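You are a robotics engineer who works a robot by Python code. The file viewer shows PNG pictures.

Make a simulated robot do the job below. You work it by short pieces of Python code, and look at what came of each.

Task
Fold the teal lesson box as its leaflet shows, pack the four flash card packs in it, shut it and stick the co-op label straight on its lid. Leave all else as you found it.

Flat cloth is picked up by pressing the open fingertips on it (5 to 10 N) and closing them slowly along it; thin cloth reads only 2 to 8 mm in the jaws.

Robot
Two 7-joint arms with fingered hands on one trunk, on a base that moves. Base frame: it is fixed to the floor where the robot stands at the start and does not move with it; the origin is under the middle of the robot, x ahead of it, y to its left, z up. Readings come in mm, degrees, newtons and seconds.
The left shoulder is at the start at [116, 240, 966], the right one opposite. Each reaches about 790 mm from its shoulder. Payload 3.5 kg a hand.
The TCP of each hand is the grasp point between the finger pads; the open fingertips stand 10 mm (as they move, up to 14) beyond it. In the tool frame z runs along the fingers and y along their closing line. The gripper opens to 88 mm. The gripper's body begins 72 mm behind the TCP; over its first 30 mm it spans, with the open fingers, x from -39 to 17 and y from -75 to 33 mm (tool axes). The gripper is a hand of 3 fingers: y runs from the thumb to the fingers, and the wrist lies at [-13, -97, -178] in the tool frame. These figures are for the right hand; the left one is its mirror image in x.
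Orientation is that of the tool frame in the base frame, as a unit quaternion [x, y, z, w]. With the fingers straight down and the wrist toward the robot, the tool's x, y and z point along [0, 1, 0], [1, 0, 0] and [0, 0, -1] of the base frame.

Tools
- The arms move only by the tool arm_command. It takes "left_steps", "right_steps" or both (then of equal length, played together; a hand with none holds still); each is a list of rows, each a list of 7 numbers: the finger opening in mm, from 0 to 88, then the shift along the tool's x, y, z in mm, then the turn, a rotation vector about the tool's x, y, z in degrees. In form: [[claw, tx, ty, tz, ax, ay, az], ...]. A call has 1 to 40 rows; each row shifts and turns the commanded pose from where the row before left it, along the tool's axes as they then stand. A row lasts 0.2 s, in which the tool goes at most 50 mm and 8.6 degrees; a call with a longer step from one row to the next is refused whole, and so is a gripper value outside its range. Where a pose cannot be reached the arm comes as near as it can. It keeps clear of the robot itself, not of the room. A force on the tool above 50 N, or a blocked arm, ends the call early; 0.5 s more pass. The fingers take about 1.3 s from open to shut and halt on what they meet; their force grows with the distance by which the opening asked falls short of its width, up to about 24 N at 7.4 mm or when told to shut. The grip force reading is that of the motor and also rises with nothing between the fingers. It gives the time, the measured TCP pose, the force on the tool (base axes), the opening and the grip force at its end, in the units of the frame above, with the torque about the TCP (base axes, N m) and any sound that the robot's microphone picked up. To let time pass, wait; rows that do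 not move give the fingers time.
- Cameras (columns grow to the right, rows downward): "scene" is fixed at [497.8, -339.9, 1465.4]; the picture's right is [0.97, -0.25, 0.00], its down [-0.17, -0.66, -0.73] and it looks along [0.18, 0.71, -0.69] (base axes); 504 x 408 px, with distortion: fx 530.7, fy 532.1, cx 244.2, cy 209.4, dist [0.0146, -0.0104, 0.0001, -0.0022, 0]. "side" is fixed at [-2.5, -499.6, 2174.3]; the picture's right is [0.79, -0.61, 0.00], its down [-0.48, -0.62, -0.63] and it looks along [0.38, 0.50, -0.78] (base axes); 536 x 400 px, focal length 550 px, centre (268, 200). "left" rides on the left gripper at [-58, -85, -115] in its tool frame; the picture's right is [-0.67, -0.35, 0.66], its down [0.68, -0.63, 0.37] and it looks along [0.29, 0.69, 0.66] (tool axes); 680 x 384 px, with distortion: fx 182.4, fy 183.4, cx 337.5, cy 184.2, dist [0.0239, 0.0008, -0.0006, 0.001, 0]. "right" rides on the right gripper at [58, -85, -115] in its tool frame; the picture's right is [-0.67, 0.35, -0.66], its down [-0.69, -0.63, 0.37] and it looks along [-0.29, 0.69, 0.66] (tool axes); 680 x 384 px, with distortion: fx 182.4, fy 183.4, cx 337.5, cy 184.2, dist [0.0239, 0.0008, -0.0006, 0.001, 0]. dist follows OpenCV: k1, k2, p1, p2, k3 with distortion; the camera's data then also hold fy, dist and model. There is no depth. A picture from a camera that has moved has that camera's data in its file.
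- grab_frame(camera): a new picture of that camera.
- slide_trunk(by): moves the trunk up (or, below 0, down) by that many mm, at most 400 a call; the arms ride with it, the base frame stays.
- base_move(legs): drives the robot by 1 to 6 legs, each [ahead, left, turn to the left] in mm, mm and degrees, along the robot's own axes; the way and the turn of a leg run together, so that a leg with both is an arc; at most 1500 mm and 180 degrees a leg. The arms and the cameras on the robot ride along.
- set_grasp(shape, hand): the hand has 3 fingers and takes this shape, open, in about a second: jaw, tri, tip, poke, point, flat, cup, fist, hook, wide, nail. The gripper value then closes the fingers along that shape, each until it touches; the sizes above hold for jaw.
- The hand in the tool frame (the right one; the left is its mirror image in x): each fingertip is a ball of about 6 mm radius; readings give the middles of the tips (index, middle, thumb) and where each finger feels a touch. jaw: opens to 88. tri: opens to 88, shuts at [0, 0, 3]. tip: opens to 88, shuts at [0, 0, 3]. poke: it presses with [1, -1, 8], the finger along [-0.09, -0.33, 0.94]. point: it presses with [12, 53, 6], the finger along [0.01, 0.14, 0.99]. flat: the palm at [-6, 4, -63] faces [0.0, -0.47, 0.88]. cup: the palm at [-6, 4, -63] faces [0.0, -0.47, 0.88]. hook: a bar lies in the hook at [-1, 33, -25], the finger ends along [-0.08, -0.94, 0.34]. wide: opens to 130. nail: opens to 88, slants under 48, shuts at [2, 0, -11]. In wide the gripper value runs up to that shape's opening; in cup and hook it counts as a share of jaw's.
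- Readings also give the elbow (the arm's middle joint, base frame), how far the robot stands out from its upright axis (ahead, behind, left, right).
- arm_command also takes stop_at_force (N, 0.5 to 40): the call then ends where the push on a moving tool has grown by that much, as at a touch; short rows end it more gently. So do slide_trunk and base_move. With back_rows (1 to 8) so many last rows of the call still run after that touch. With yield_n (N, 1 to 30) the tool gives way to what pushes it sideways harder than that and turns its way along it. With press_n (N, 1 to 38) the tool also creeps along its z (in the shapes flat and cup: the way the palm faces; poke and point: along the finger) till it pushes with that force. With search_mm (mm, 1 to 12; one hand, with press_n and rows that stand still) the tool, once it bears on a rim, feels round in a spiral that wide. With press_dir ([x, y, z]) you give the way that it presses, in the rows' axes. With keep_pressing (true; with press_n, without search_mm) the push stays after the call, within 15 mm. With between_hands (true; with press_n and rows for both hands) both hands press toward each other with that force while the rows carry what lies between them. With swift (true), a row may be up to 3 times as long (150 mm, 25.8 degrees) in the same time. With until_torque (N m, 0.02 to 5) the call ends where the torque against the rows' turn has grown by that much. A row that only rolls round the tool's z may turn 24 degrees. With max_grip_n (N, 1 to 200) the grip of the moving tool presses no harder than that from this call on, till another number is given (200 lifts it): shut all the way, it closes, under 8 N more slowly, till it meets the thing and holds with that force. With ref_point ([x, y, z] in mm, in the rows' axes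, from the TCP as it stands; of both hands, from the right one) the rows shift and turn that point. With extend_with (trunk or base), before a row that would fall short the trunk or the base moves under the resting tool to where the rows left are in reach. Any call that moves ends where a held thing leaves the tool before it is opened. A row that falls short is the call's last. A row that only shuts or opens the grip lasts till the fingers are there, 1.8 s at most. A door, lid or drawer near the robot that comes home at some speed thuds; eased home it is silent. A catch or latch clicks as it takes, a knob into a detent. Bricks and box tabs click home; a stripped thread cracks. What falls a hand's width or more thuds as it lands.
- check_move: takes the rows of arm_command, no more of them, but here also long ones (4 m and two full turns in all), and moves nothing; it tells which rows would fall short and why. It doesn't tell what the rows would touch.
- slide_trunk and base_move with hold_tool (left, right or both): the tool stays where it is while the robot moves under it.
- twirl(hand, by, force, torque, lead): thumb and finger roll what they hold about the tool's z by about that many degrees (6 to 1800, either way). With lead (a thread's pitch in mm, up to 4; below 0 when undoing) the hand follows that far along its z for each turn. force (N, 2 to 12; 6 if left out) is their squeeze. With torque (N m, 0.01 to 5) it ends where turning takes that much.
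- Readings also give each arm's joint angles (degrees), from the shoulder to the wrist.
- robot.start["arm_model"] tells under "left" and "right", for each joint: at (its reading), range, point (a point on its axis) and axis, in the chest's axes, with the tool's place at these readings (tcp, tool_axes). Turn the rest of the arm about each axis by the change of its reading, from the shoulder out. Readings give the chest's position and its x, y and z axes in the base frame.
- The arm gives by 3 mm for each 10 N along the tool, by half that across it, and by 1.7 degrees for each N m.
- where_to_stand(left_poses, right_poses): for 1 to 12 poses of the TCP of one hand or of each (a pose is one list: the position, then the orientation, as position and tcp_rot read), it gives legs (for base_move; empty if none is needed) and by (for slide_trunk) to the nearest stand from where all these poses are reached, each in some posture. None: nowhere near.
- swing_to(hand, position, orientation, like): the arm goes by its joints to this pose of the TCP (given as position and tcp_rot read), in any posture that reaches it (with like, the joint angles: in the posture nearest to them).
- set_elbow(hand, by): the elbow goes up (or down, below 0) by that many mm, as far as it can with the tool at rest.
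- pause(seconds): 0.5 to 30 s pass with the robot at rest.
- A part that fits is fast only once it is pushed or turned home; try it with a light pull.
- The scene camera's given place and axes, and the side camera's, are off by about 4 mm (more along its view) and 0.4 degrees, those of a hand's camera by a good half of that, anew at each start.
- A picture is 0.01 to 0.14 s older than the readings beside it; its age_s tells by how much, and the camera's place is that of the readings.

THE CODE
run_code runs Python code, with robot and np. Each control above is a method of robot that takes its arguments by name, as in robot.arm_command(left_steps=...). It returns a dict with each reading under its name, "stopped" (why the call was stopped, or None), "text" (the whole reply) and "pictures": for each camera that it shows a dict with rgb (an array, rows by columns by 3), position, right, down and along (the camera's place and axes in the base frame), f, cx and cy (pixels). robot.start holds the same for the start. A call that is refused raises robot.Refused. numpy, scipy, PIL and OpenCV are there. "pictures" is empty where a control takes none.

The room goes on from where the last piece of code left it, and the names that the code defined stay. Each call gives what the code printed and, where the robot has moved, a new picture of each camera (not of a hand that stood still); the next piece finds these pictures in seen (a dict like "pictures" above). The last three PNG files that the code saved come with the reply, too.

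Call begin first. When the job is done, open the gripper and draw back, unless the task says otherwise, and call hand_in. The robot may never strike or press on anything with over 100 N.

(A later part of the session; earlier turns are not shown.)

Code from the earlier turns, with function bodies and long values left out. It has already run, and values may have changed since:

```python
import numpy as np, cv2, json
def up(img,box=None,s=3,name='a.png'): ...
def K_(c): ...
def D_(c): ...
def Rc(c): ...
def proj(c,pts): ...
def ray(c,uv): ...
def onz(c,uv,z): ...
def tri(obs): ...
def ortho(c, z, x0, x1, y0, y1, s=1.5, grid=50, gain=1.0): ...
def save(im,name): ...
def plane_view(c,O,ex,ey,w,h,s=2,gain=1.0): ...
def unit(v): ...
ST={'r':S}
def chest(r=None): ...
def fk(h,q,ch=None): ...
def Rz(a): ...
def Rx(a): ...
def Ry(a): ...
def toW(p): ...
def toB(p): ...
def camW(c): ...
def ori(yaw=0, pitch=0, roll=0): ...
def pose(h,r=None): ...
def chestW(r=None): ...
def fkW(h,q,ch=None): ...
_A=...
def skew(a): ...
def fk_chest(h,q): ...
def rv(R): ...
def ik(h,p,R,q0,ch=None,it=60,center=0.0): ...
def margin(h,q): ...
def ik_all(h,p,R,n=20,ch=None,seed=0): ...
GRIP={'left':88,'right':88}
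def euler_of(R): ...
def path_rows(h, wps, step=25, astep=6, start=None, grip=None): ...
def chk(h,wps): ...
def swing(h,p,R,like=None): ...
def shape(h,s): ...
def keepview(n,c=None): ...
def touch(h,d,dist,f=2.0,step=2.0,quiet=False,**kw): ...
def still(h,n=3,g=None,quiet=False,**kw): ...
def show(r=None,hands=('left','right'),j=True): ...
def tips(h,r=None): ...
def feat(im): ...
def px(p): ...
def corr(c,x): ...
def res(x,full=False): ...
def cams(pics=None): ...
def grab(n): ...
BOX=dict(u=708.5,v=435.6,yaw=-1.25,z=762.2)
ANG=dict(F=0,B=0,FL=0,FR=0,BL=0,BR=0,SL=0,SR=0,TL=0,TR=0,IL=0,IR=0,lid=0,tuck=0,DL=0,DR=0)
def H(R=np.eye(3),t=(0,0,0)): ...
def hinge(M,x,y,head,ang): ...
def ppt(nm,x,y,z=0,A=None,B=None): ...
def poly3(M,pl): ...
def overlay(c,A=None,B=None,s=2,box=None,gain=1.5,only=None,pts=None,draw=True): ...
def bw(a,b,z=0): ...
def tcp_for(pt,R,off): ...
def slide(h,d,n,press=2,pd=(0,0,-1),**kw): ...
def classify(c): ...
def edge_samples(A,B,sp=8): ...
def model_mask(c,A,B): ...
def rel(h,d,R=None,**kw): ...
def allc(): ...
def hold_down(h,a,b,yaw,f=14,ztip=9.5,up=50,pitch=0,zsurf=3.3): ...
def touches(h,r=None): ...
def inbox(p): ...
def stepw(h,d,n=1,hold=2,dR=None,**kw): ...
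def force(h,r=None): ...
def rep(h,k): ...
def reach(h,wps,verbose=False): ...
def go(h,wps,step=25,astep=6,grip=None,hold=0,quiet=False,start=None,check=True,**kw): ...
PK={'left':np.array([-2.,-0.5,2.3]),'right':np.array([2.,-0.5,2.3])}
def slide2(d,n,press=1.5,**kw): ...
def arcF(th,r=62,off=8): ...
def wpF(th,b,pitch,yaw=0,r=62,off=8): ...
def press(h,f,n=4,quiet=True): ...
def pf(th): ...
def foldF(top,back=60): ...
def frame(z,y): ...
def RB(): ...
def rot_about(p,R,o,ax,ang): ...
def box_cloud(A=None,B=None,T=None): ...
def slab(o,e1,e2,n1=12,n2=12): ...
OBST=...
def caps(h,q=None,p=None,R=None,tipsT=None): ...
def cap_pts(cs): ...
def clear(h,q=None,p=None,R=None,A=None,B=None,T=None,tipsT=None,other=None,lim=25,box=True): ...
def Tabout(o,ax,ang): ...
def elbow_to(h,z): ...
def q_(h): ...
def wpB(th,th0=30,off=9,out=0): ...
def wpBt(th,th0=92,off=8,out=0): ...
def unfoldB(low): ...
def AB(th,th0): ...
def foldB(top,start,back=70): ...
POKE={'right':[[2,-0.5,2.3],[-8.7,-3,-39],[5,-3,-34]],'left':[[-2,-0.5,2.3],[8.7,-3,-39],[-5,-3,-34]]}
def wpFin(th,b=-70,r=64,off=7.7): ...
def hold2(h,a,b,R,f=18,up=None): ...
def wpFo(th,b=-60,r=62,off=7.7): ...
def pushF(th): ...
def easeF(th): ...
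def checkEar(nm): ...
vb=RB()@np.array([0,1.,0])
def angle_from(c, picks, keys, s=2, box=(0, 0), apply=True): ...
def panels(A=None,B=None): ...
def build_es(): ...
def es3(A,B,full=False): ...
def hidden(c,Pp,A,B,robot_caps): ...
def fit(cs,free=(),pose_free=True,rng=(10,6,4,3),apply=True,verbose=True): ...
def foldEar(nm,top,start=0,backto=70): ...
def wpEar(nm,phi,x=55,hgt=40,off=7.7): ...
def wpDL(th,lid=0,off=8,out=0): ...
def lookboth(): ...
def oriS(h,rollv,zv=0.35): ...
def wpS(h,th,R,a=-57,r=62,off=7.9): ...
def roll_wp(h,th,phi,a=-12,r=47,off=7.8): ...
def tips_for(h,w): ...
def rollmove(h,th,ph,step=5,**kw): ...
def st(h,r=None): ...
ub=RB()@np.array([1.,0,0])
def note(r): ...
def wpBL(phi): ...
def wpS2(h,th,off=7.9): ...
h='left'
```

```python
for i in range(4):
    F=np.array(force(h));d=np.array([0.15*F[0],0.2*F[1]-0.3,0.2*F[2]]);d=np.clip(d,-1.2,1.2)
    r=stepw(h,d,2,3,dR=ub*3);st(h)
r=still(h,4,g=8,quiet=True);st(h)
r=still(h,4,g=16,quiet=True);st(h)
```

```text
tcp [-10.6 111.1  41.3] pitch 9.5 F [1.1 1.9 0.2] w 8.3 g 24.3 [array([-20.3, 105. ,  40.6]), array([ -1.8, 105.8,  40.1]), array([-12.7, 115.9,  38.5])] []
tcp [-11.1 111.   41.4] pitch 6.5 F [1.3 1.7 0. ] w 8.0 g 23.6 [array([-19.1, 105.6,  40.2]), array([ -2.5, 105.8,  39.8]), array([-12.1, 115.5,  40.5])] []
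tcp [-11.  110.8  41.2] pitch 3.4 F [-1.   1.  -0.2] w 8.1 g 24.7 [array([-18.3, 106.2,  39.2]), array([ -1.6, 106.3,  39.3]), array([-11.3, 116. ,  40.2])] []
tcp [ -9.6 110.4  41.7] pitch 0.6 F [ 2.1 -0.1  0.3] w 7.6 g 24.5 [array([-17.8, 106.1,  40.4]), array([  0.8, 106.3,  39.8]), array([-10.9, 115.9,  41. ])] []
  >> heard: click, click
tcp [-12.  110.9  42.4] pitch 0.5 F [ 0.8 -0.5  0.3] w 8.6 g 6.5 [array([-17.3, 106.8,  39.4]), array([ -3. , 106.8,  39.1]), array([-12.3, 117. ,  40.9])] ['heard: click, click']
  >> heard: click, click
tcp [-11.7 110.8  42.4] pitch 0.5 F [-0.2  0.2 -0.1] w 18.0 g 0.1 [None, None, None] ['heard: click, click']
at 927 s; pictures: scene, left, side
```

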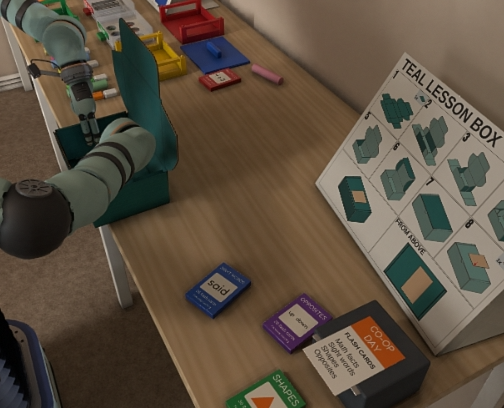

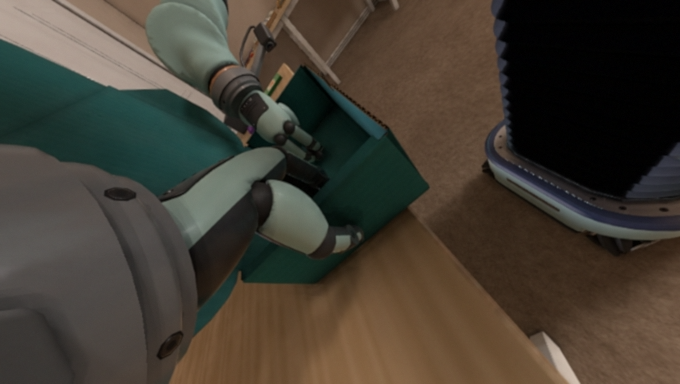

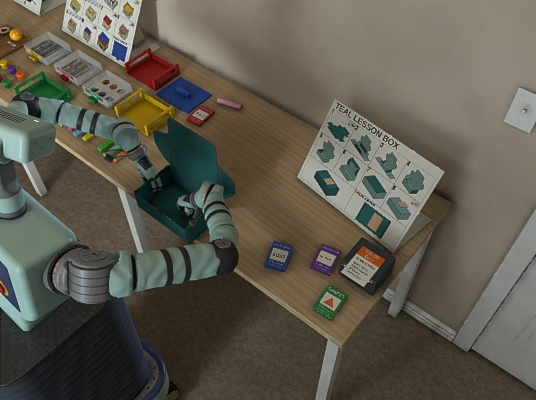

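```python
r=still(h,4,g=28,quiet=True);st(h)
ANG.update(TL=90,IL=90)
rel('left',(0,0,85));st('left')
cs=allc()
save(overlay(cs[0],2,gain=1.6),'a.png');save(up(np.clip(cs[1]['rgb']*1.6,0,255).astype(np.uint8),2),'b.png')
```

```text
tcp [-11.7 110.8  42.4] pitch 0.5 F [-0.1  0.  -0. ] w 28.8 g 0.2 [None, None, None] []
L [537.5 543.1 887.8] ypr [-89.    0.4  -0.2] F [ 0.6  1.1 -0.5] w 28.8 g 0.0 q [ 84  60 -77 100 -83  57 123]
  | right_touch: [[5.3, -7.0, 1.8], [-6.0, -4.4, -0.1], -]
tcp [-11.4 109.2 127.3] pitch 0.4 F [ 0.6  1.1 -0.5] w 28.8 g 0.0 [None, None, None] []
Traceback (most recent call last):
  File "code99", line 5, in <module>
    save(overlay(cs[0],2,gain=1.6),'a.png');save(up(np.clip(cs[1]['rgb']*1.6,0,255).astype(np.uint8),2),'b.png')
         ~~~~~~~^^^^^^^^^^^^^^^^^^
  File "code19", line 36, in overlay
    for nm,(M,pl) in panels(A,B).items():
                     ~~~~~~^^^^^
  File "code65", line 5, in panels
    o=_panels0(A,B)
  File "code19", line 9, in panels
    A={**ANG,**(A or {})};B={**BOX,**(B or {})}
      ^^^^^^^^^^^^^^^^^^^
TypeError: 'int' object is not a mapping
at 930 s; pictures: scene, left, side
```

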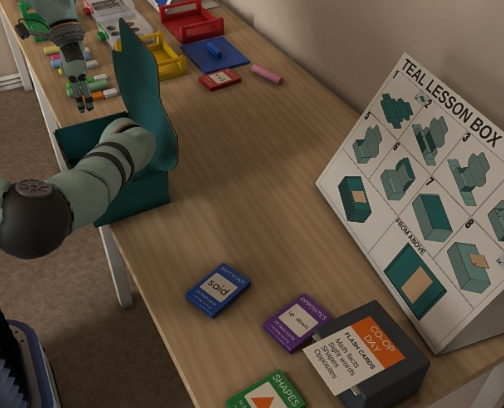

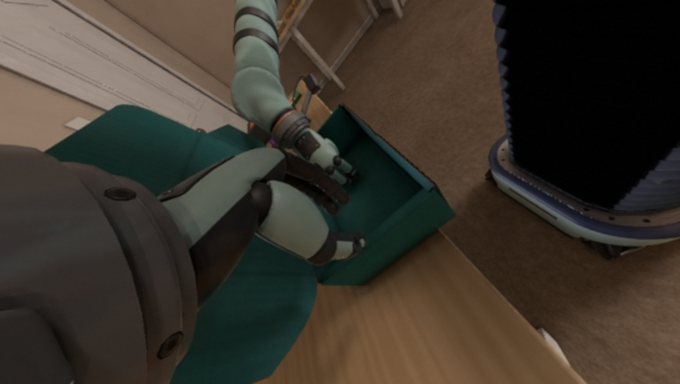

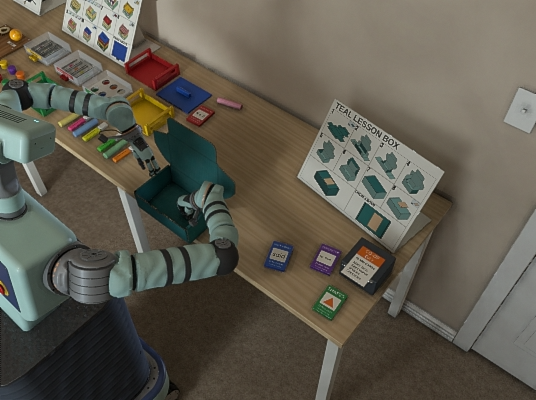

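```python
print({k:(v.min(0),v.max(0)) for k,v in OBST.items()})
print(_A['right']['lo'],_A['right']['hi'])
```

```text
{'leaflet': (array([ 868., -196.,  761.]), array([1042.,  234., 1033.])), 'markers': (array([545., 745., 782.]), array([ 675., 1045.,  782.])), 'tray': (array([700., 760., 775.]), array([875., 930., 815.])), 'dispenser': (array([ 690., -190.,  780.]), array([840., -65., 850.]))}
[ -66.  -23. -147.    2. -164. -164. -172.] [170. 147. 147. 144. 164. 164. 172.]
at 930 s; pictures: none, as the robot has not moved
```

```python
cs=allc()
fit(cs,['F','B','lid','tuck','DL','DR'],rng=(8,5,3))
save(overlay(cs[0],s=2,box=(0,0,520,384),gain=1.8),'a.png');save(overlay(cs[2],s=4,box=(30,0,230,240),gain=1.8),'b.png');save(overlay(cs[1],s=2,gain=1.8),'c.png')
print(inbox(ppt('DL',55,72)),inbox(ppt('DR',55,-72)),inbox(ppt('DL',55,-72)),inbox(ppt('DR',55,72)))
```

```text
fit u 550.9(0.4) v 432.3(0.2) yaw 1.2(0.1) F 85.6(0.3) B 84.9(0.7) lid 2.1(0.9) tuck -0.1(0.7) DL 0.7(0.6) DR 2.2(0.7) n [130, 92, 204, 211] med 0.52
[ 76.5 160.    6.5] [  75.  -160.     6.6] [ 83.9 160.  150.3] [  82.4 -160.   150.4]
at 930 s; pictures: a.png, b.png, c.png
```

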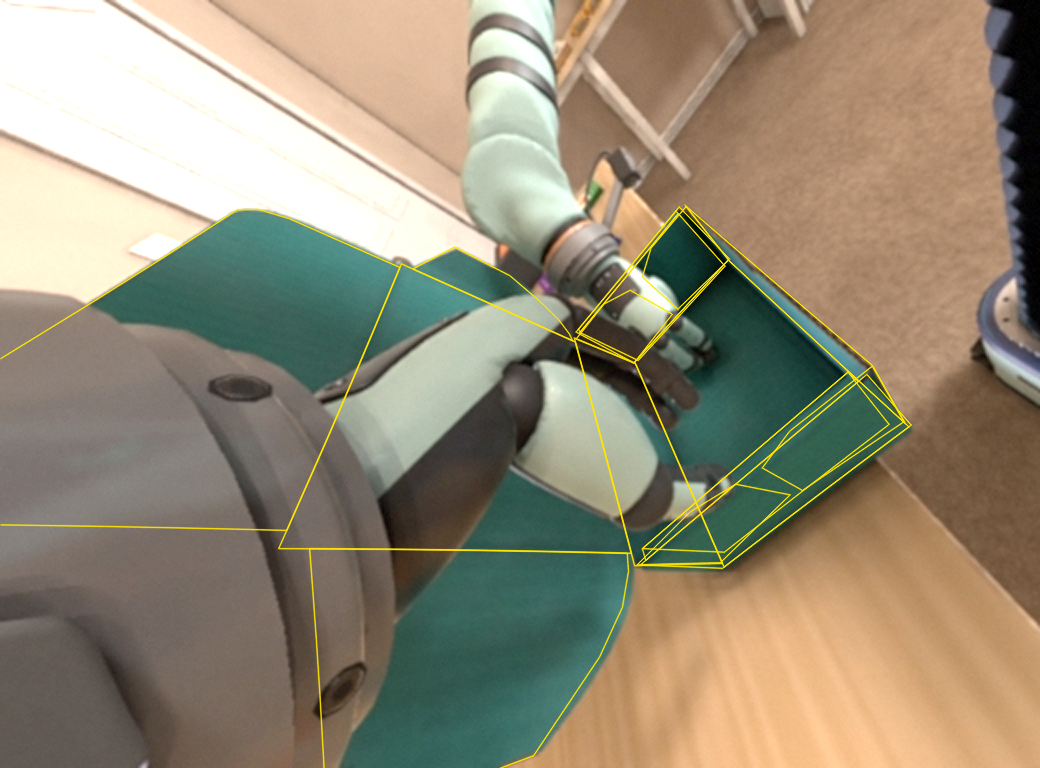

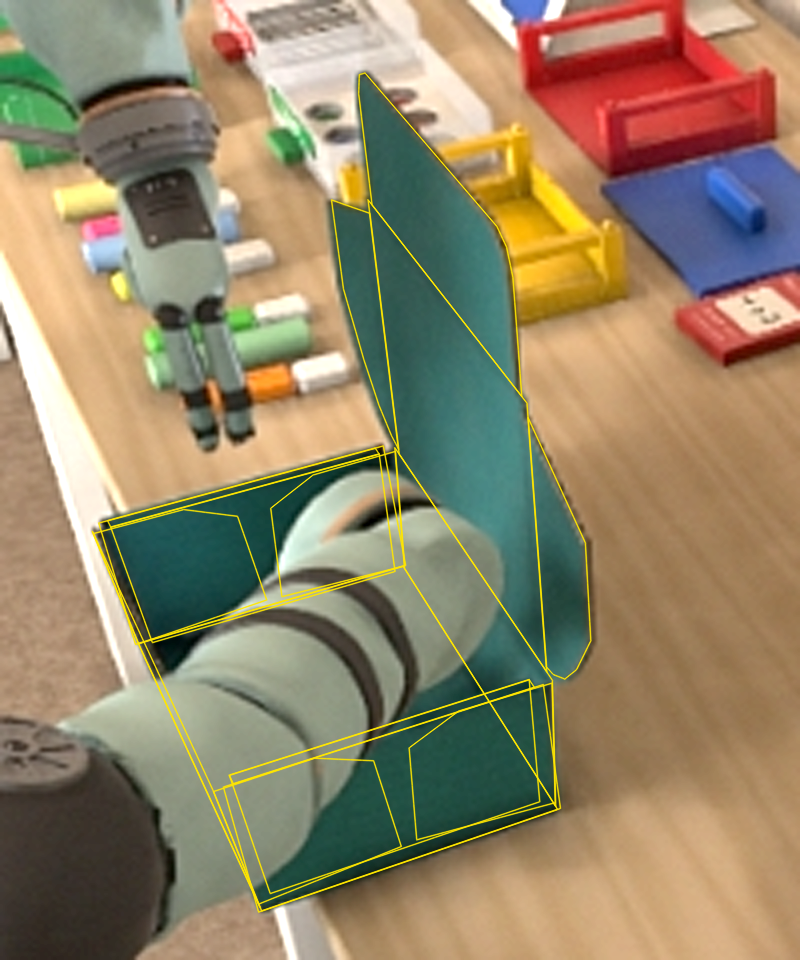

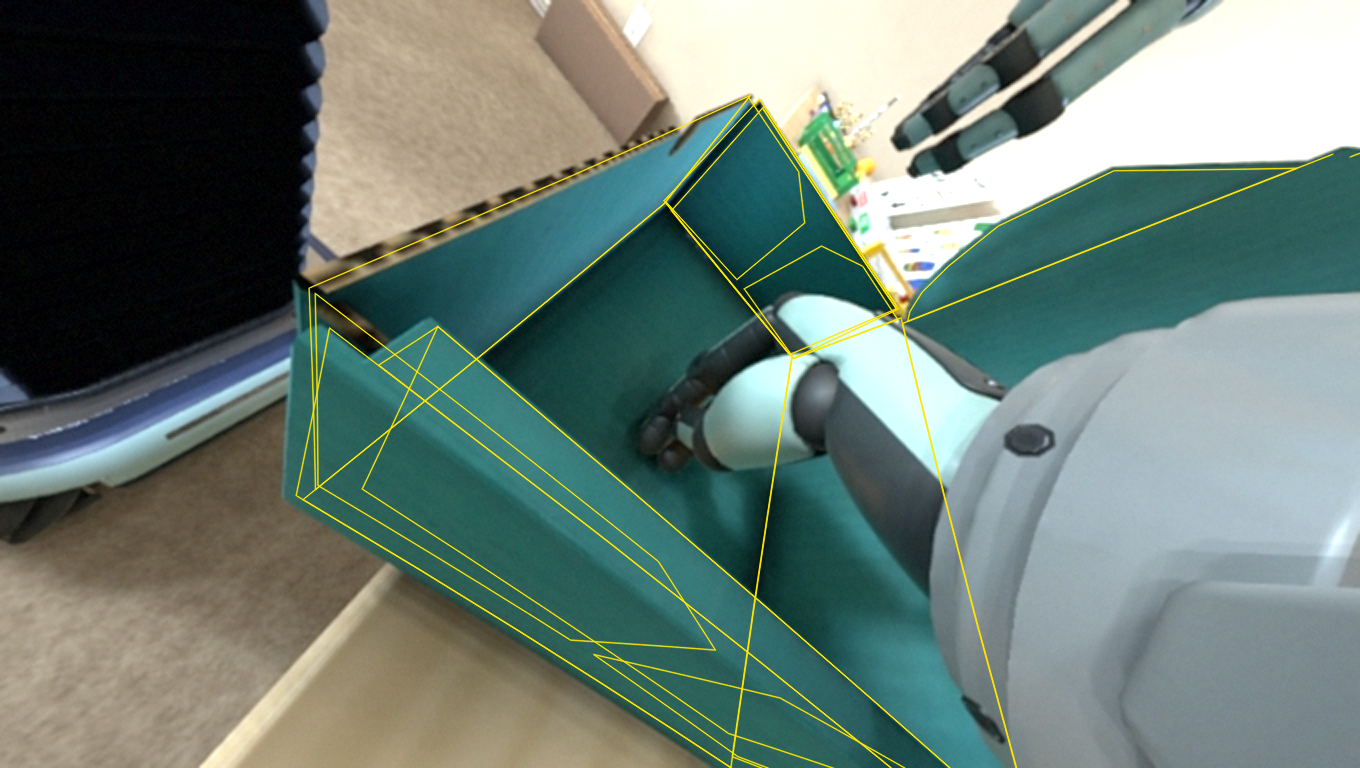

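```python
def dust_wp(h,dl,x=52,y=66,off=7.6,pit=50,dyaw=None):
    nm='DR' if h=='right' else 'DL';s=1 if h=='right' else -1
    pt=ppt(nm,x,s*y,-off,{nm:dl})
    dy=np.interp(dl,[0,60,125],[8,0,-15]) if dyaw is None else dyaw
    R=ori(s*(90+dy)+BOX['yaw'],pit)
    return tcp_for(pt,R,PK[h]),R
h='left'
oth=caps('right',q_('right'),*pose('right'))
def sim(h,wps,As=None,tipsT=None,other=None,lim=20):
    q=np.array(q_(h),float);p,R=pose(h);ch=chestW()
    for k,w in enumerate(wps):
        p1,R1=w[0],w[1];v=rv(R.T@R1);n=max(1,int(max(np.linalg.norm(p1-p)/30,np.degrees(np.linalg.norm(v))/10)))
        for i in range(1,n+1):
            pi,Ri=p+(p1-p)*i/n,R@cv2.Rodrigues(v*i/n)[0]
            q,e=ik(h,pi,Ri,q,ch,center=0.3)
            if i==n or (n>2 and i==n//2): print(k,'%d/%d'%(i,n),inbox(pi).round(),'q',np.round(q).astype(int),'e',round(e,1),clear(h,q,pi,Ri,A=None if As is None else As[k],tipsT=tipsT,other=other,lim=lim))
        p,R=p1,R1
p0,R0_=dust_wp(h,0,off=16)
wps=[(bw(-11,215,150),pose(h)[1]),(bw(20,215,150),R0_),(p0+vb*50,R0_),(p0,R0_)]+[dust_wp(h,d) for d in (0,30,60,90,122)]
sim(h,wps,[None]*4+[{'DL':d} for d in (0,30,60,90,122)],POKE[h],oth)
```

```text
0 1/3 [-11. 146. 135.] q [ 83  65 -76 100 -79  60 116] e 0.0 {}
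0 3/3 [-11. 215. 150.] q [ 80  74 -74 100 -74  66 104] e 0.0 {}
1 2/5 [  1. 215. 150.] q [ 69  72 -65  89 -54  71  78] e 0.0 {}
1 5/5 [ 20. 215. 150.] q [ 59  59 -58  64 -41  97  46] e 0.0 {}
2 2/2 [103. 208. 145.] q [ 77  39 -82  20 -38 123  27] e 12.4 {}
3 1/1 [102. 158. 145.] q [ 79  30 -82  11 -39 124  27] e 2.3 {'palm': ('DL', 17), 'fing': ('DL', 6), 'thumb': ('DL', 14)}
4 1/1 [ 94. 158. 146.] q [ 77  38 -78  27 -36 113  34] e 0.0 {'palm': ('DL', 12), 'fing': ('DL', -3), 'thumb': ('DL', 8)}
5 1/1 [ 67. 155. 147.] q [ 70  51 -72  56 -28  88  45] e 0.0 {'palm': ('DL', 18), 'fing': ('DL', 1), 'thumb': ('DL', 15)}
6 1/1 [ 45. 139. 148.] q [ 66  57 -69  71 -22  72  51] e 0.0 {'fing': ('DL', 1)}
7 1/1 [ 34. 114. 149.] q [ 62  59 -65  84 -15  53  56] e 0.0 {'fing': ('DL', 1)}
8 1/1 [ 38.  86. 149.] q [ 59  58 -63  91 -10  36  59] e 0.0 {'fing': ('DL', 1)}
at 930 s; pictures: none, as the robot has not moved
```

```python
def dust_wp(h,dl,x=53,y=68,off=7.6,pit=None,dyaw=None):
    nm='DR' if h=='right' else 'DL';s=1 if h=='right' else -1
    pt=ppt(nm,x,s*y,-off,{nm:dl})
    dy=np.interp(dl,[0,60,125],[0,-4,-15]) if dyaw is None else dyaw
    pit=np.interp(dl,[0,60],[35,45]) if pit is None else pit
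    R=ori(s*(90+dy)+BOX['yaw'],pit)
    return tcp_for(pt,R,PK[h]),R
p0,R0_=dust_wp(h,0,off=16)
wps=[(bw(-11,205,150),pose(h)[1]),(bw(20,205,150),R0_),(p0+vb*40,R0_),(p0,R0_)]+[dust_wp(h,d) for d in (0,30,60,90,122)]
sim(h,wps,[None]*4+[{'DL':d} for d in (0,30,60,90,122)],POKE[h],oth)
```

```text
0 1/3 [-11. 142. 135.] q [ 83  65 -76 100 -80  60 117] e 0.0 {}
0 3/3 [-11. 205. 150.] q [ 81  73 -74 100 -75  65 105] e 0.0 {}
1 1/3 [ -1. 205. 150.] q [ 73  73 -68  95 -62  64  93] e 0.0 {}
1 3/3 [ 20. 205. 150.] q [ 60  67 -58  81 -43  72  67] e 0.0 {}
2 2/2 [102. 199. 148.] q [ 72  51 -62  49 -50  89  57] e 0.0 {'fing': ('DL', 17)}
3 1/1 [102. 159. 148.] q [ 72  49 -62  53 -49  82  63] e 0.0 {'palm': ('DL', 14), 'fing': ('DL', 5), 'thumb': ('DL', 7)}
4 1/1 [ 94. 159. 148.] q [ 71  51 -61  57 -48  80  65] e 0.0 {'palm': ('DL', 11), 'fing': ('DL', -4), 'thumb': ('DL', 1)}
5 1/1 [ 66. 156. 149.] q [ 64  55 -57  70 -43  71  67] e 0.0 {'palm': ('DL', 15), 'fing': ('DL', -4), 'thumb': ('DL', 10)}
6 1/1 [ 44. 139. 150.] q [ 58  57 -53  79 -38  63  68] e 0.0 {'fing': ('DL', 0), 'thumb': ('DL', 20)}
7 1/1 [ 33. 114. 151.] q [ 55  58 -52  88 -36  48  76] e 0.0 {'fing': ('DL', 0)}
8 1/1 [ 37.  85. 151.] q [ 55  56 -54  93 -35  35  83] e 0.0 {'fing': ('DL', 0)}
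at 930 s; pictures: none, as the robot has not moved
```

```python
go(h,wps[:2],quiet=True)
shape(h,'poke');still(h,2,g=0,quiet=True)
print(ST['r'][h+'_fingertips'],GRIP)
go(h,wps[2:4],step=15);rep(h,0)
```

```text
[[-1.5, 4.3, 3.7], [6.3, -3.2, -34.7], [-10.2, 1.1, -33.5]] 0.2
[[-1.1, 1.1, 3.2], [8.3, -2.8, -38.5], [-6.1, -1.9, -34.3]] {'left': 0, 'right': 0}
L [650.  594.5 909.1] ypr [-89.   35.2  -0. ] F [0.7 0.7 0.2] w 0.2 g 0.1 q [ 72  50 -62  56 -48  80  64]
  | right_touch: [[5.3, -7.4, 2.4], [-6.0, -3.9, 0.0], -]
tip [101.3 157.4 146.6] tcp [102.4 160.2 148.6] F [0.7 0.7 0.2] w 0.2 touch None
at 937 s; pictures: scene, left, side
```

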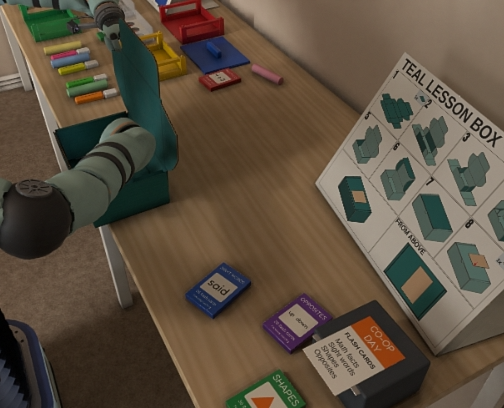

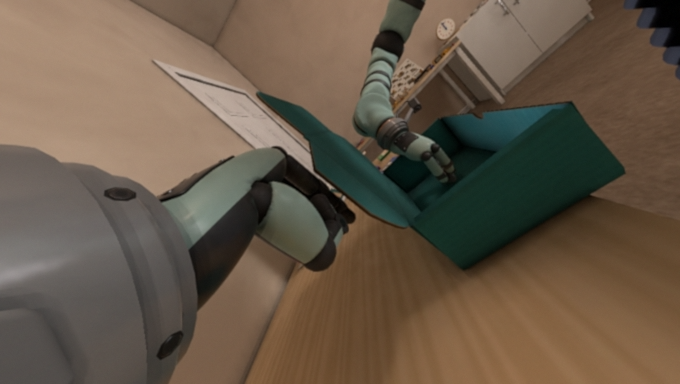

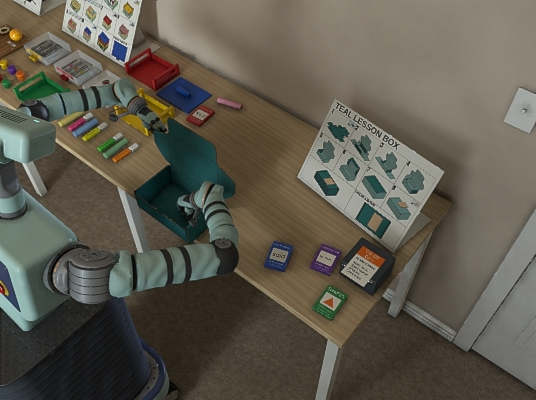

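```python
for d in (0,15,30,45,60):
    go(h,[dust_wp(h,d)],step=8,hold=1,quiet=True);print(d,end=' ');rep(h,0)
```

```text
0 tip [ 91.5 155.5 145.4] tcp [ 94.  157.5 147.8] F [ 0.7  0.3 -0.5] w 0.2 touch [ 83.2 169.7 187.5] 
15 tip [ 79.1 157.  146. ] tcp [ 80.8 159.4 147.7] F [ 0.7 -0.1  1.1] w 0.2 touch [ 68.4 170.3 185.6] 
30 tip [ 63.4 155.5 149.1] tcp [ 65.2 157.3 151.5] F [ 1.4  0.7 -0.6] w 0.2 touch [ 56.4 159.7 163.8] 
45 tip [ 51.5 149.7 146.5] tcp [ 53.4 148.9 149.4] F [1.8 2.4 0.4] w 0.2 touch [ 47.6 146.3 145.9] 
60 tip [ 43.1 139.4 148.9] tcp [ 45.  140.7 149.5] F [ 2.   3.5 -1. ] w 0.2 touch [ 41.7 132.1 145.2]
at 941 s; pictures: scene, left, side
```

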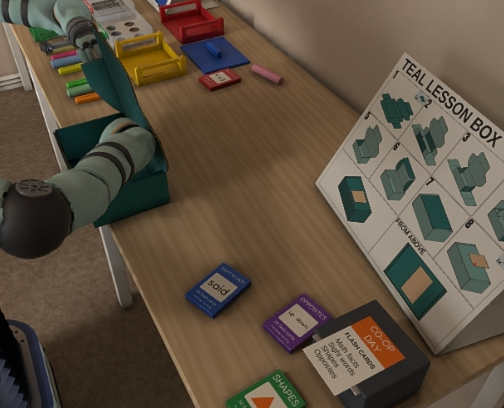

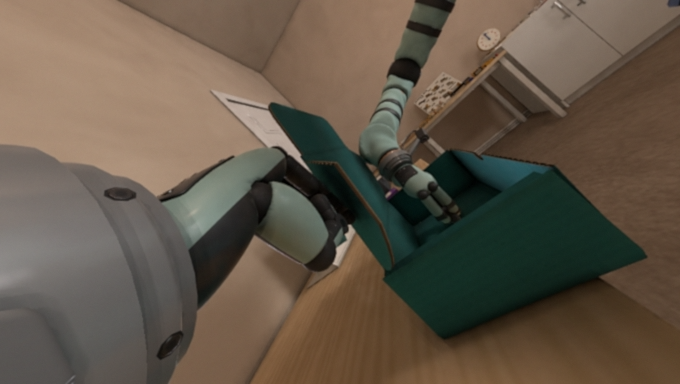

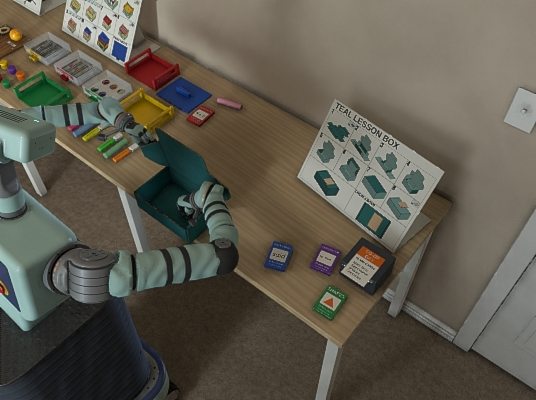

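```python
cs=allc()
ANG.update(B=90,lid=14,DL=35)
fit(cs,['B','lid','DL'],pose_free=False,rng=(12,8,5,3))
def inpanel(nm,p,A=None): return (np.linalg.inv(panels(A)[nm][0])@np.r_[p,1])[:3].round(1)
print(inpanel('DL',tips(h)[0]))
save(overlay(cs[0],s=2,box=(200,50,680,384),gain=1.8),'a.png');save(overlay(cs[2],s=4,box=(30,0,230,240),gain=1.8),'b.png');save(overlay(cs[1],s=2,gain=1.8),'c.png')
```

```text
fit B 88.5(0.5) lid 11.8(0.7) DL 39.7(0.6) n [171, 89, 168, 191] med 0.59
[ 39.1 -74.9  -6.7]
at 941 s; pictures: a.png, b.png, c.png
```

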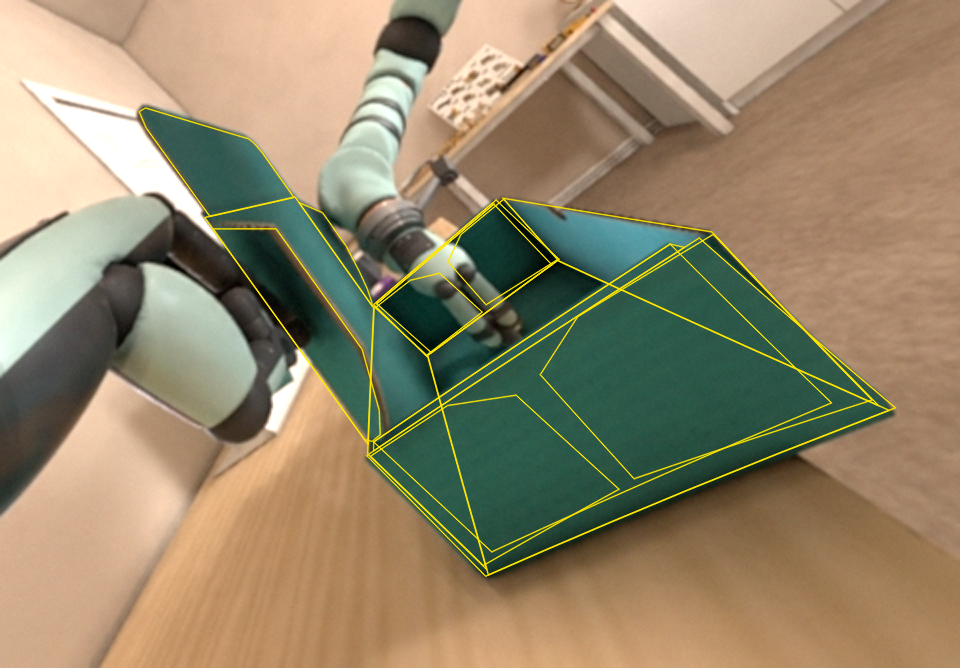

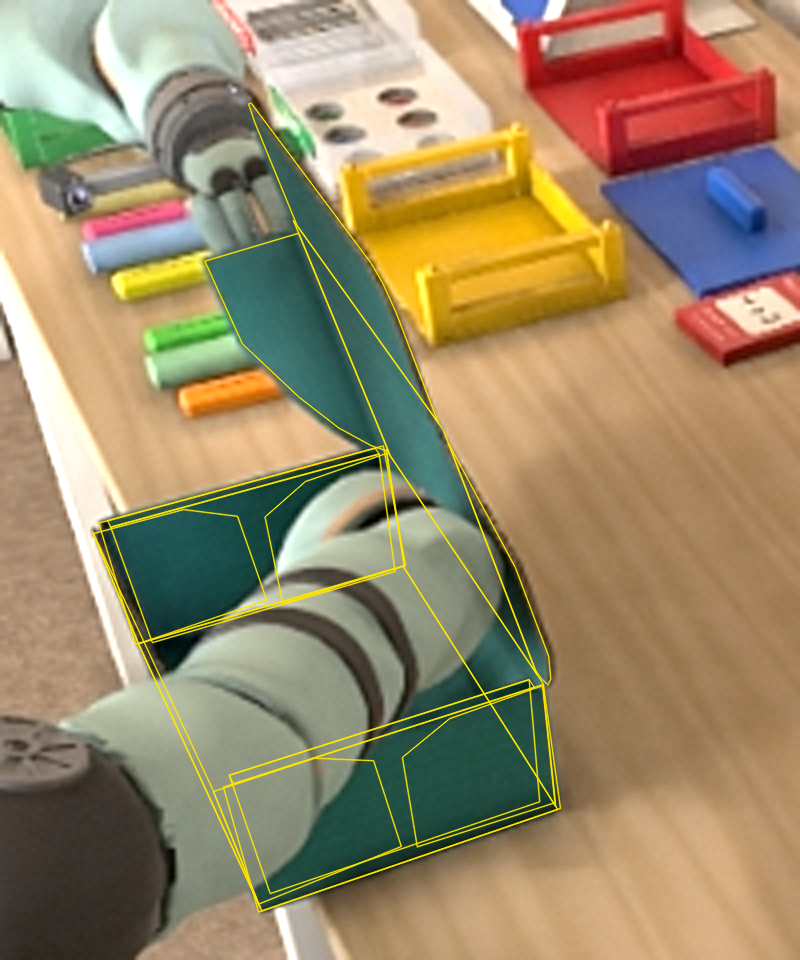

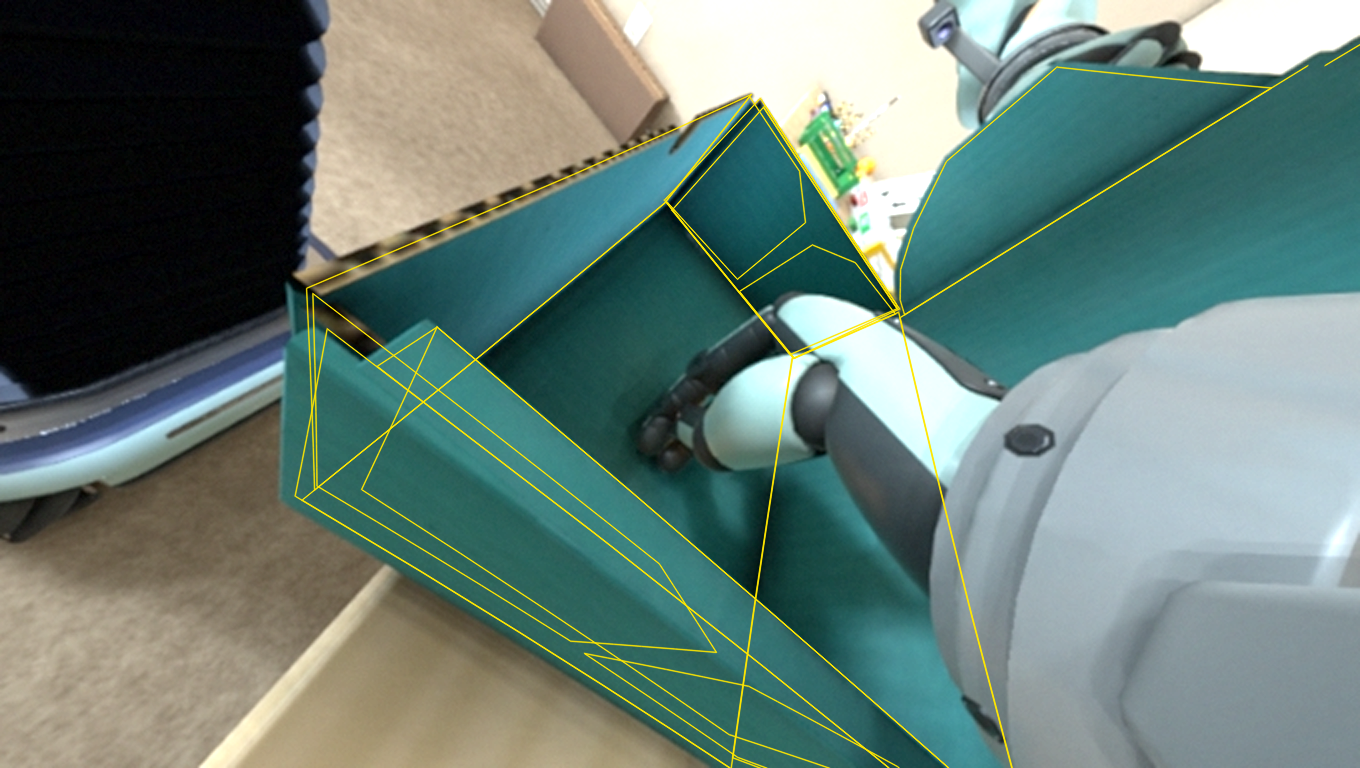

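```python
for d,l,x in ((50,11,43),(62,10,47),(75,8,50),(88,6,52),(100,4,52)):
    ANG['lid']=l
    go(h,[dust_wp(h,d,x=x,y=72,pit=45,dyaw=np.interp(d,[40,100],[-4,-10]))],step=8,hold=1,quiet=True);print(d,end=' ');rep(h,0)
ANG['DL']=100
cs=allc()
fit(cs,['B','lid','DL'],pose_free=True,rng=(8,5,3))
print(inpanel('DL',tips(h)[0]))
save(overlay(cs[2],s=4,box=(30,0,230,240),gain=1.8),'b.png');save(overlay(cs[1],s=2,gain=1.8),'c.png')
```

```text
50 tip [ 37. 135. 147.] tcp [ 38.8 138.5 147.3] F [ 2.2  2.4 -0.3] w 0.2 touch [ 36.3 127.6 143.7] 
62 tip [ 27.9 130.8 146.3] tcp [ 29.5 134.8 146.4] F [0.7 1.2 1.3] w 0.2 touch [ 26.6 124.8 141.8] 
75 tip [ 21.3 126.2 144. ] tcp [ 23.2 127.3 145.4] F [ 1.8  2.8 -0.9] w 0.2 touch [ 19.9 118.4 141.4] 
88 tip [ 18.5 115.  149.6] tcp [ 20.4 116.2 150.9] F [0.4 2.1 0.1] w 0.2 touch [ 17.1 106.5 147. ] 
100 tip [ 19.9 101.9 148.7] tcp [ 21.6 105.5 150.4] F [1.1 2.5 0.2] w 0.2 touch [ 19.1  94.6 145.9] 
fit u 550.8(0.2) v 431.8(0.1) yaw 1.3(0.1) B 88.4(0.5) lid 8.4(0.7) DL 101.2(1.0) n [117, 85, 192, 182] med 0.5
[ 46.8 -76.1  -6.6]
at 946 s; pictures: scene, left, side, b.png, c.png
```

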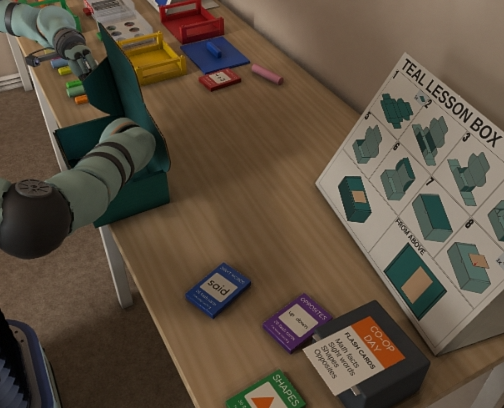

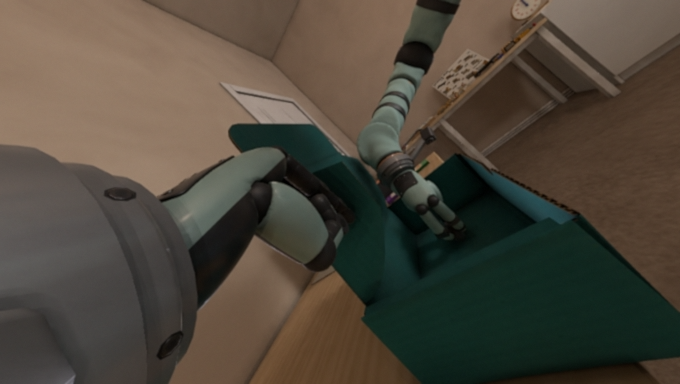

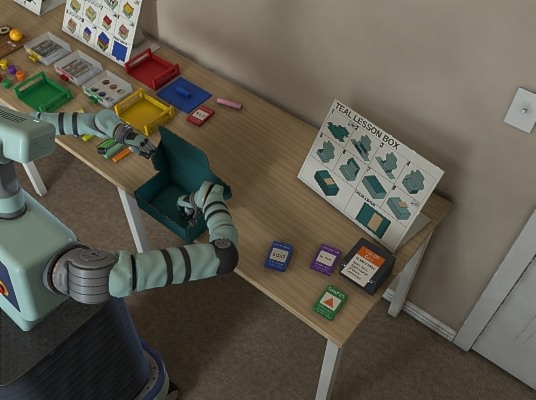

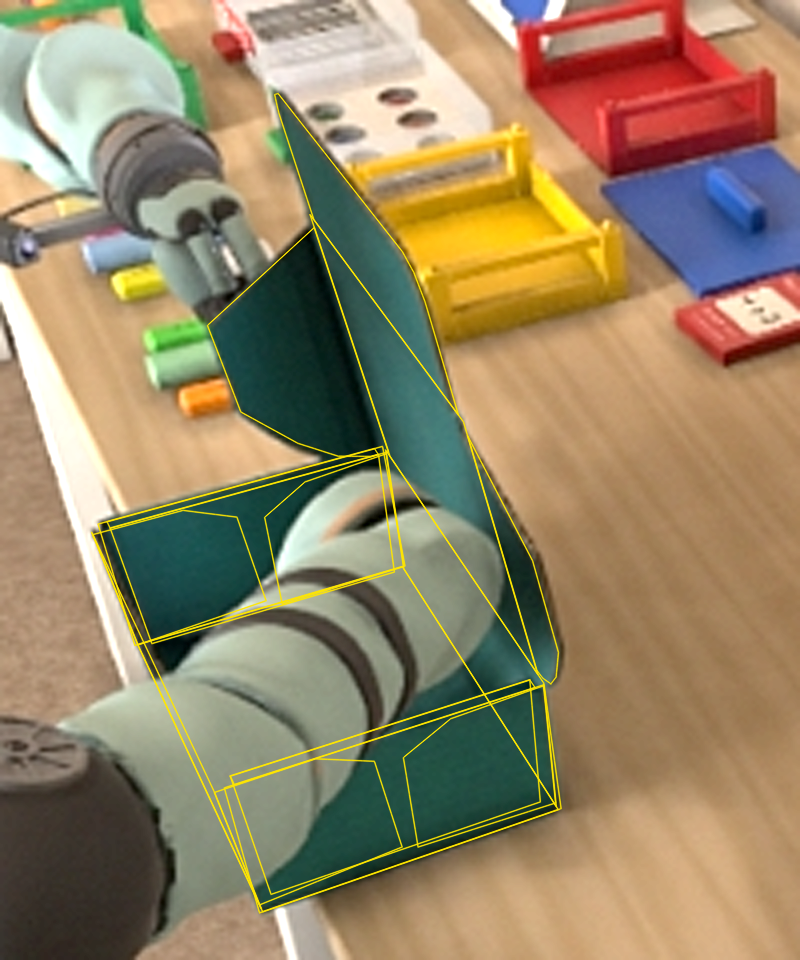

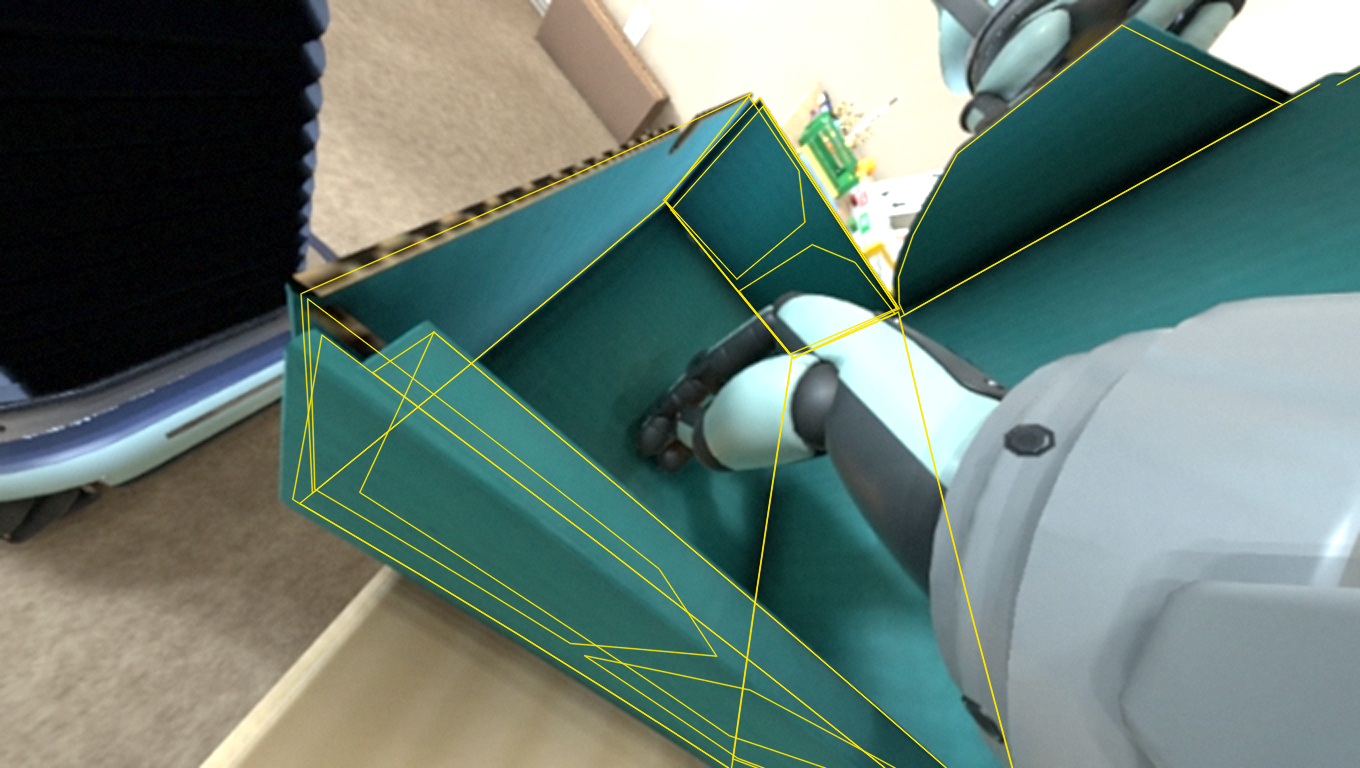

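```python
for d in (85,70,55,45):
    go(h,[dust_wp(h,d,x=48,y=75,pit=45,dyaw=-10)],step=10,hold=1,quiet=True);print(d,end=' ');rep(h,0)
ANG['DL']=70
cs=allc()
fit(cs,['B','lid','DL'],pose_free=False,rng=(10,6,4,3))
save(overlay(cs[2],s=4,box=(30,0,230,240),gain=1.8),'b.png');save(overlay(cs[1],s=2,gain=1.8),'c.png')
```

```text
85 tip [ 24.  112.5 148.2] tcp [ 23.6 116.4 148.7] F [ 0.1  1.5 -0.4] w 0.2 touch [ 22.2 105.4 145.2] 
70 tip [ 25.7 128.3 150.2] tcp [ 26.8 131.  151.8] F [ 1.1  0.3 -0.4] w 0.2 touch None 
55 tip [ 32.4 135.9 149.7] tcp [ 33.7 138.8 151.6] F [ 0.6 -0.1  0.7] w 0.2 touch None 
45 tip [ 40.4 144.7 147.9] tcp [ 41.6 147.6 149.8] F [-0.4 -0.5  0. ] w 0.2 touch None 
fit B 89.2(0.4) lid 3.4(0.5) DL 66.8(0.6) n [165, 89, 193, 199] med 0.52
at 949 s; pictures: scene, left, side, b.png, c.png
```

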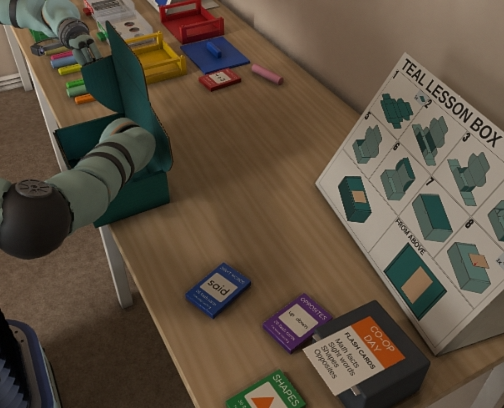

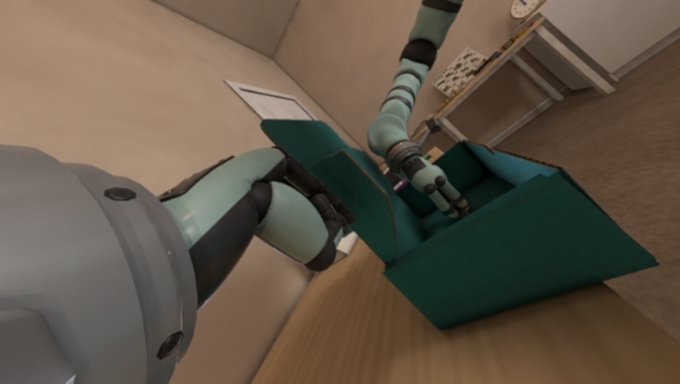

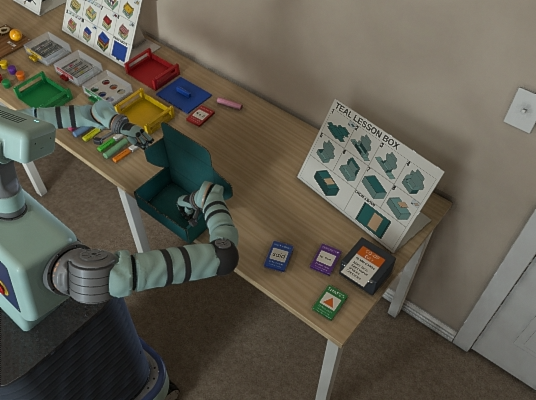

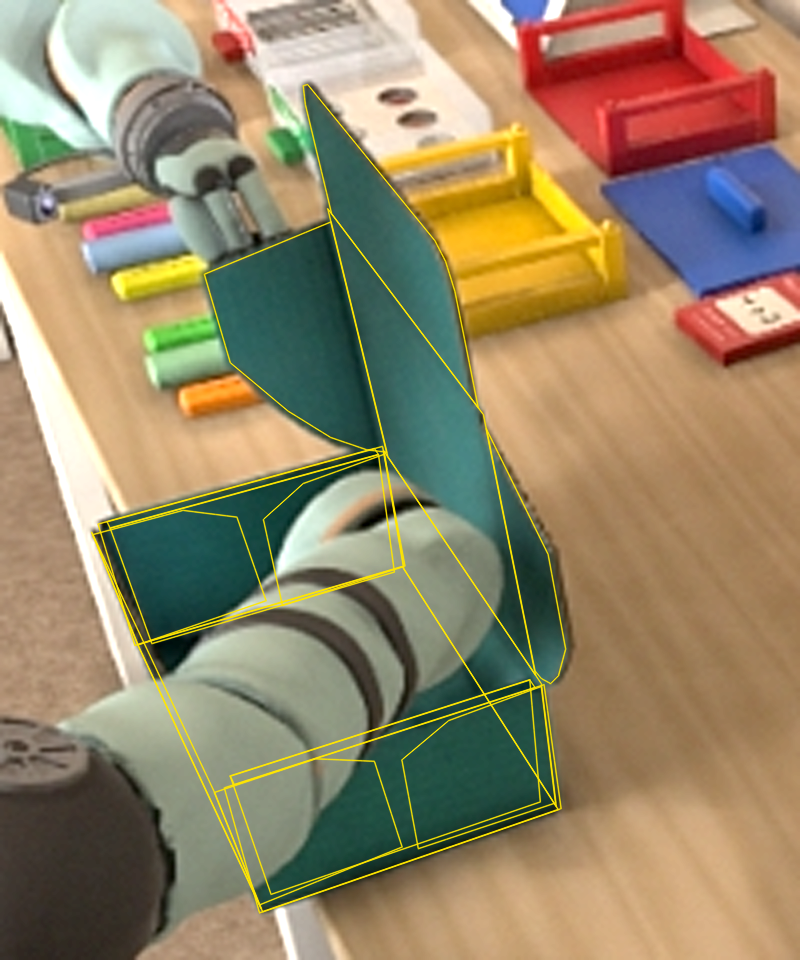

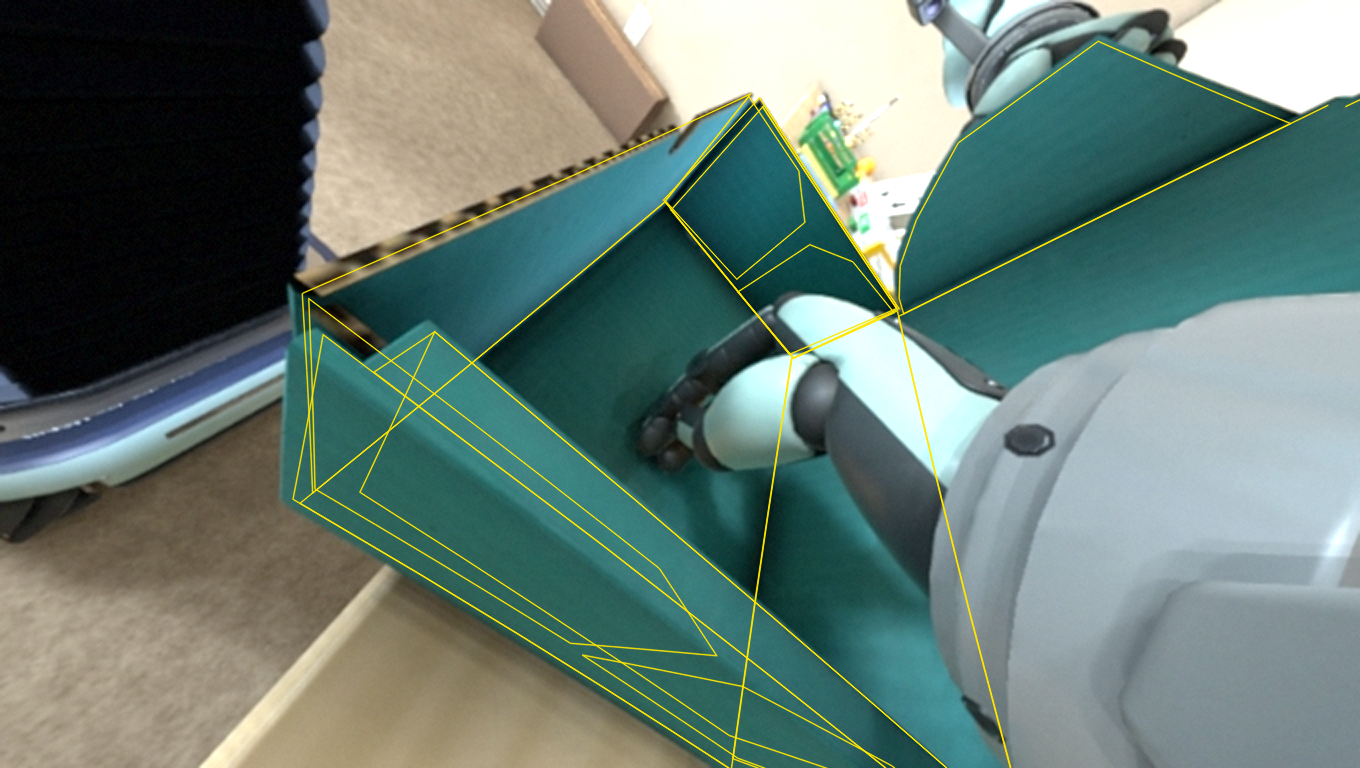

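```python
ANG['lid']=4
for d in (65,85,100,110,120,127):
    go(h,[dust_wp(h,d,x=50,y=75,pit=47,dyaw=np.interp(d,[60,125],[-10,-20]))],step=8,hold=1,quiet=True);print(d,end=' ');rep(h,0)
ANG['DL']=127
cs=allc()
fit(cs,['B','lid','DL'],pose_free=True,rng=(8,5,3))
print(inpanel('DL',tips(h)[0]))
save(overlay(cs[2],s=4,box=(30,0,230,240),gain=1.8),'b.png');save(overlay(cs[1],s=2,gain=1.8),'c.png')
```

```text
65 tip [ 28.7 132.7 151.2] tcp [ 30.9 134.8 153.2] F [0.2 0.6 0.1] w 0.2 touch [ 28.3 125.6 149.3] 
85 tip [ 22.1 117.9 151. ] tcp [ 23.6 119.4 152.7] F [-0.1  1.8 -0.4] w 0.2 touch [ 21.9 110.2 148.9] 
100 tip [ 19.6 103.8 151.1] tcp [ 21.7 104.8 153.6] F [ 0.2  2.  -0.5] w 0.2 touch [ 20.4  98.  148.3] 
110 tip [ 22.6  95.1 151.9] tcp [ 23.4  98.1 151.7] F [-0.1  2.4  0. ] w 0.2 touch [ 21.9  88.3 146.9] 
120 tip [ 24.2  84.8 151.1] tcp [ 24.8  88.  152.3] F [-0.4  2.8  0.3] w 0.2 touch None 
127 tip [ 25.5  81.1 150.7] tcp [ 27.8  81.8 153.9] F [-1.3  2.1  0.4] w 0.2 touch None 
fit u 550.9(0.2) v 431.5(0.2) yaw 1.2(0.1) B 88.3(0.5) lid 0.2(0.7) DL 124.8(0.6) n [97, 85, 198, 200] med 0.65
[ 56.9 -70.6 -10.8]
at 955 s; pictures: scene, left, side, b.png, c.png
```

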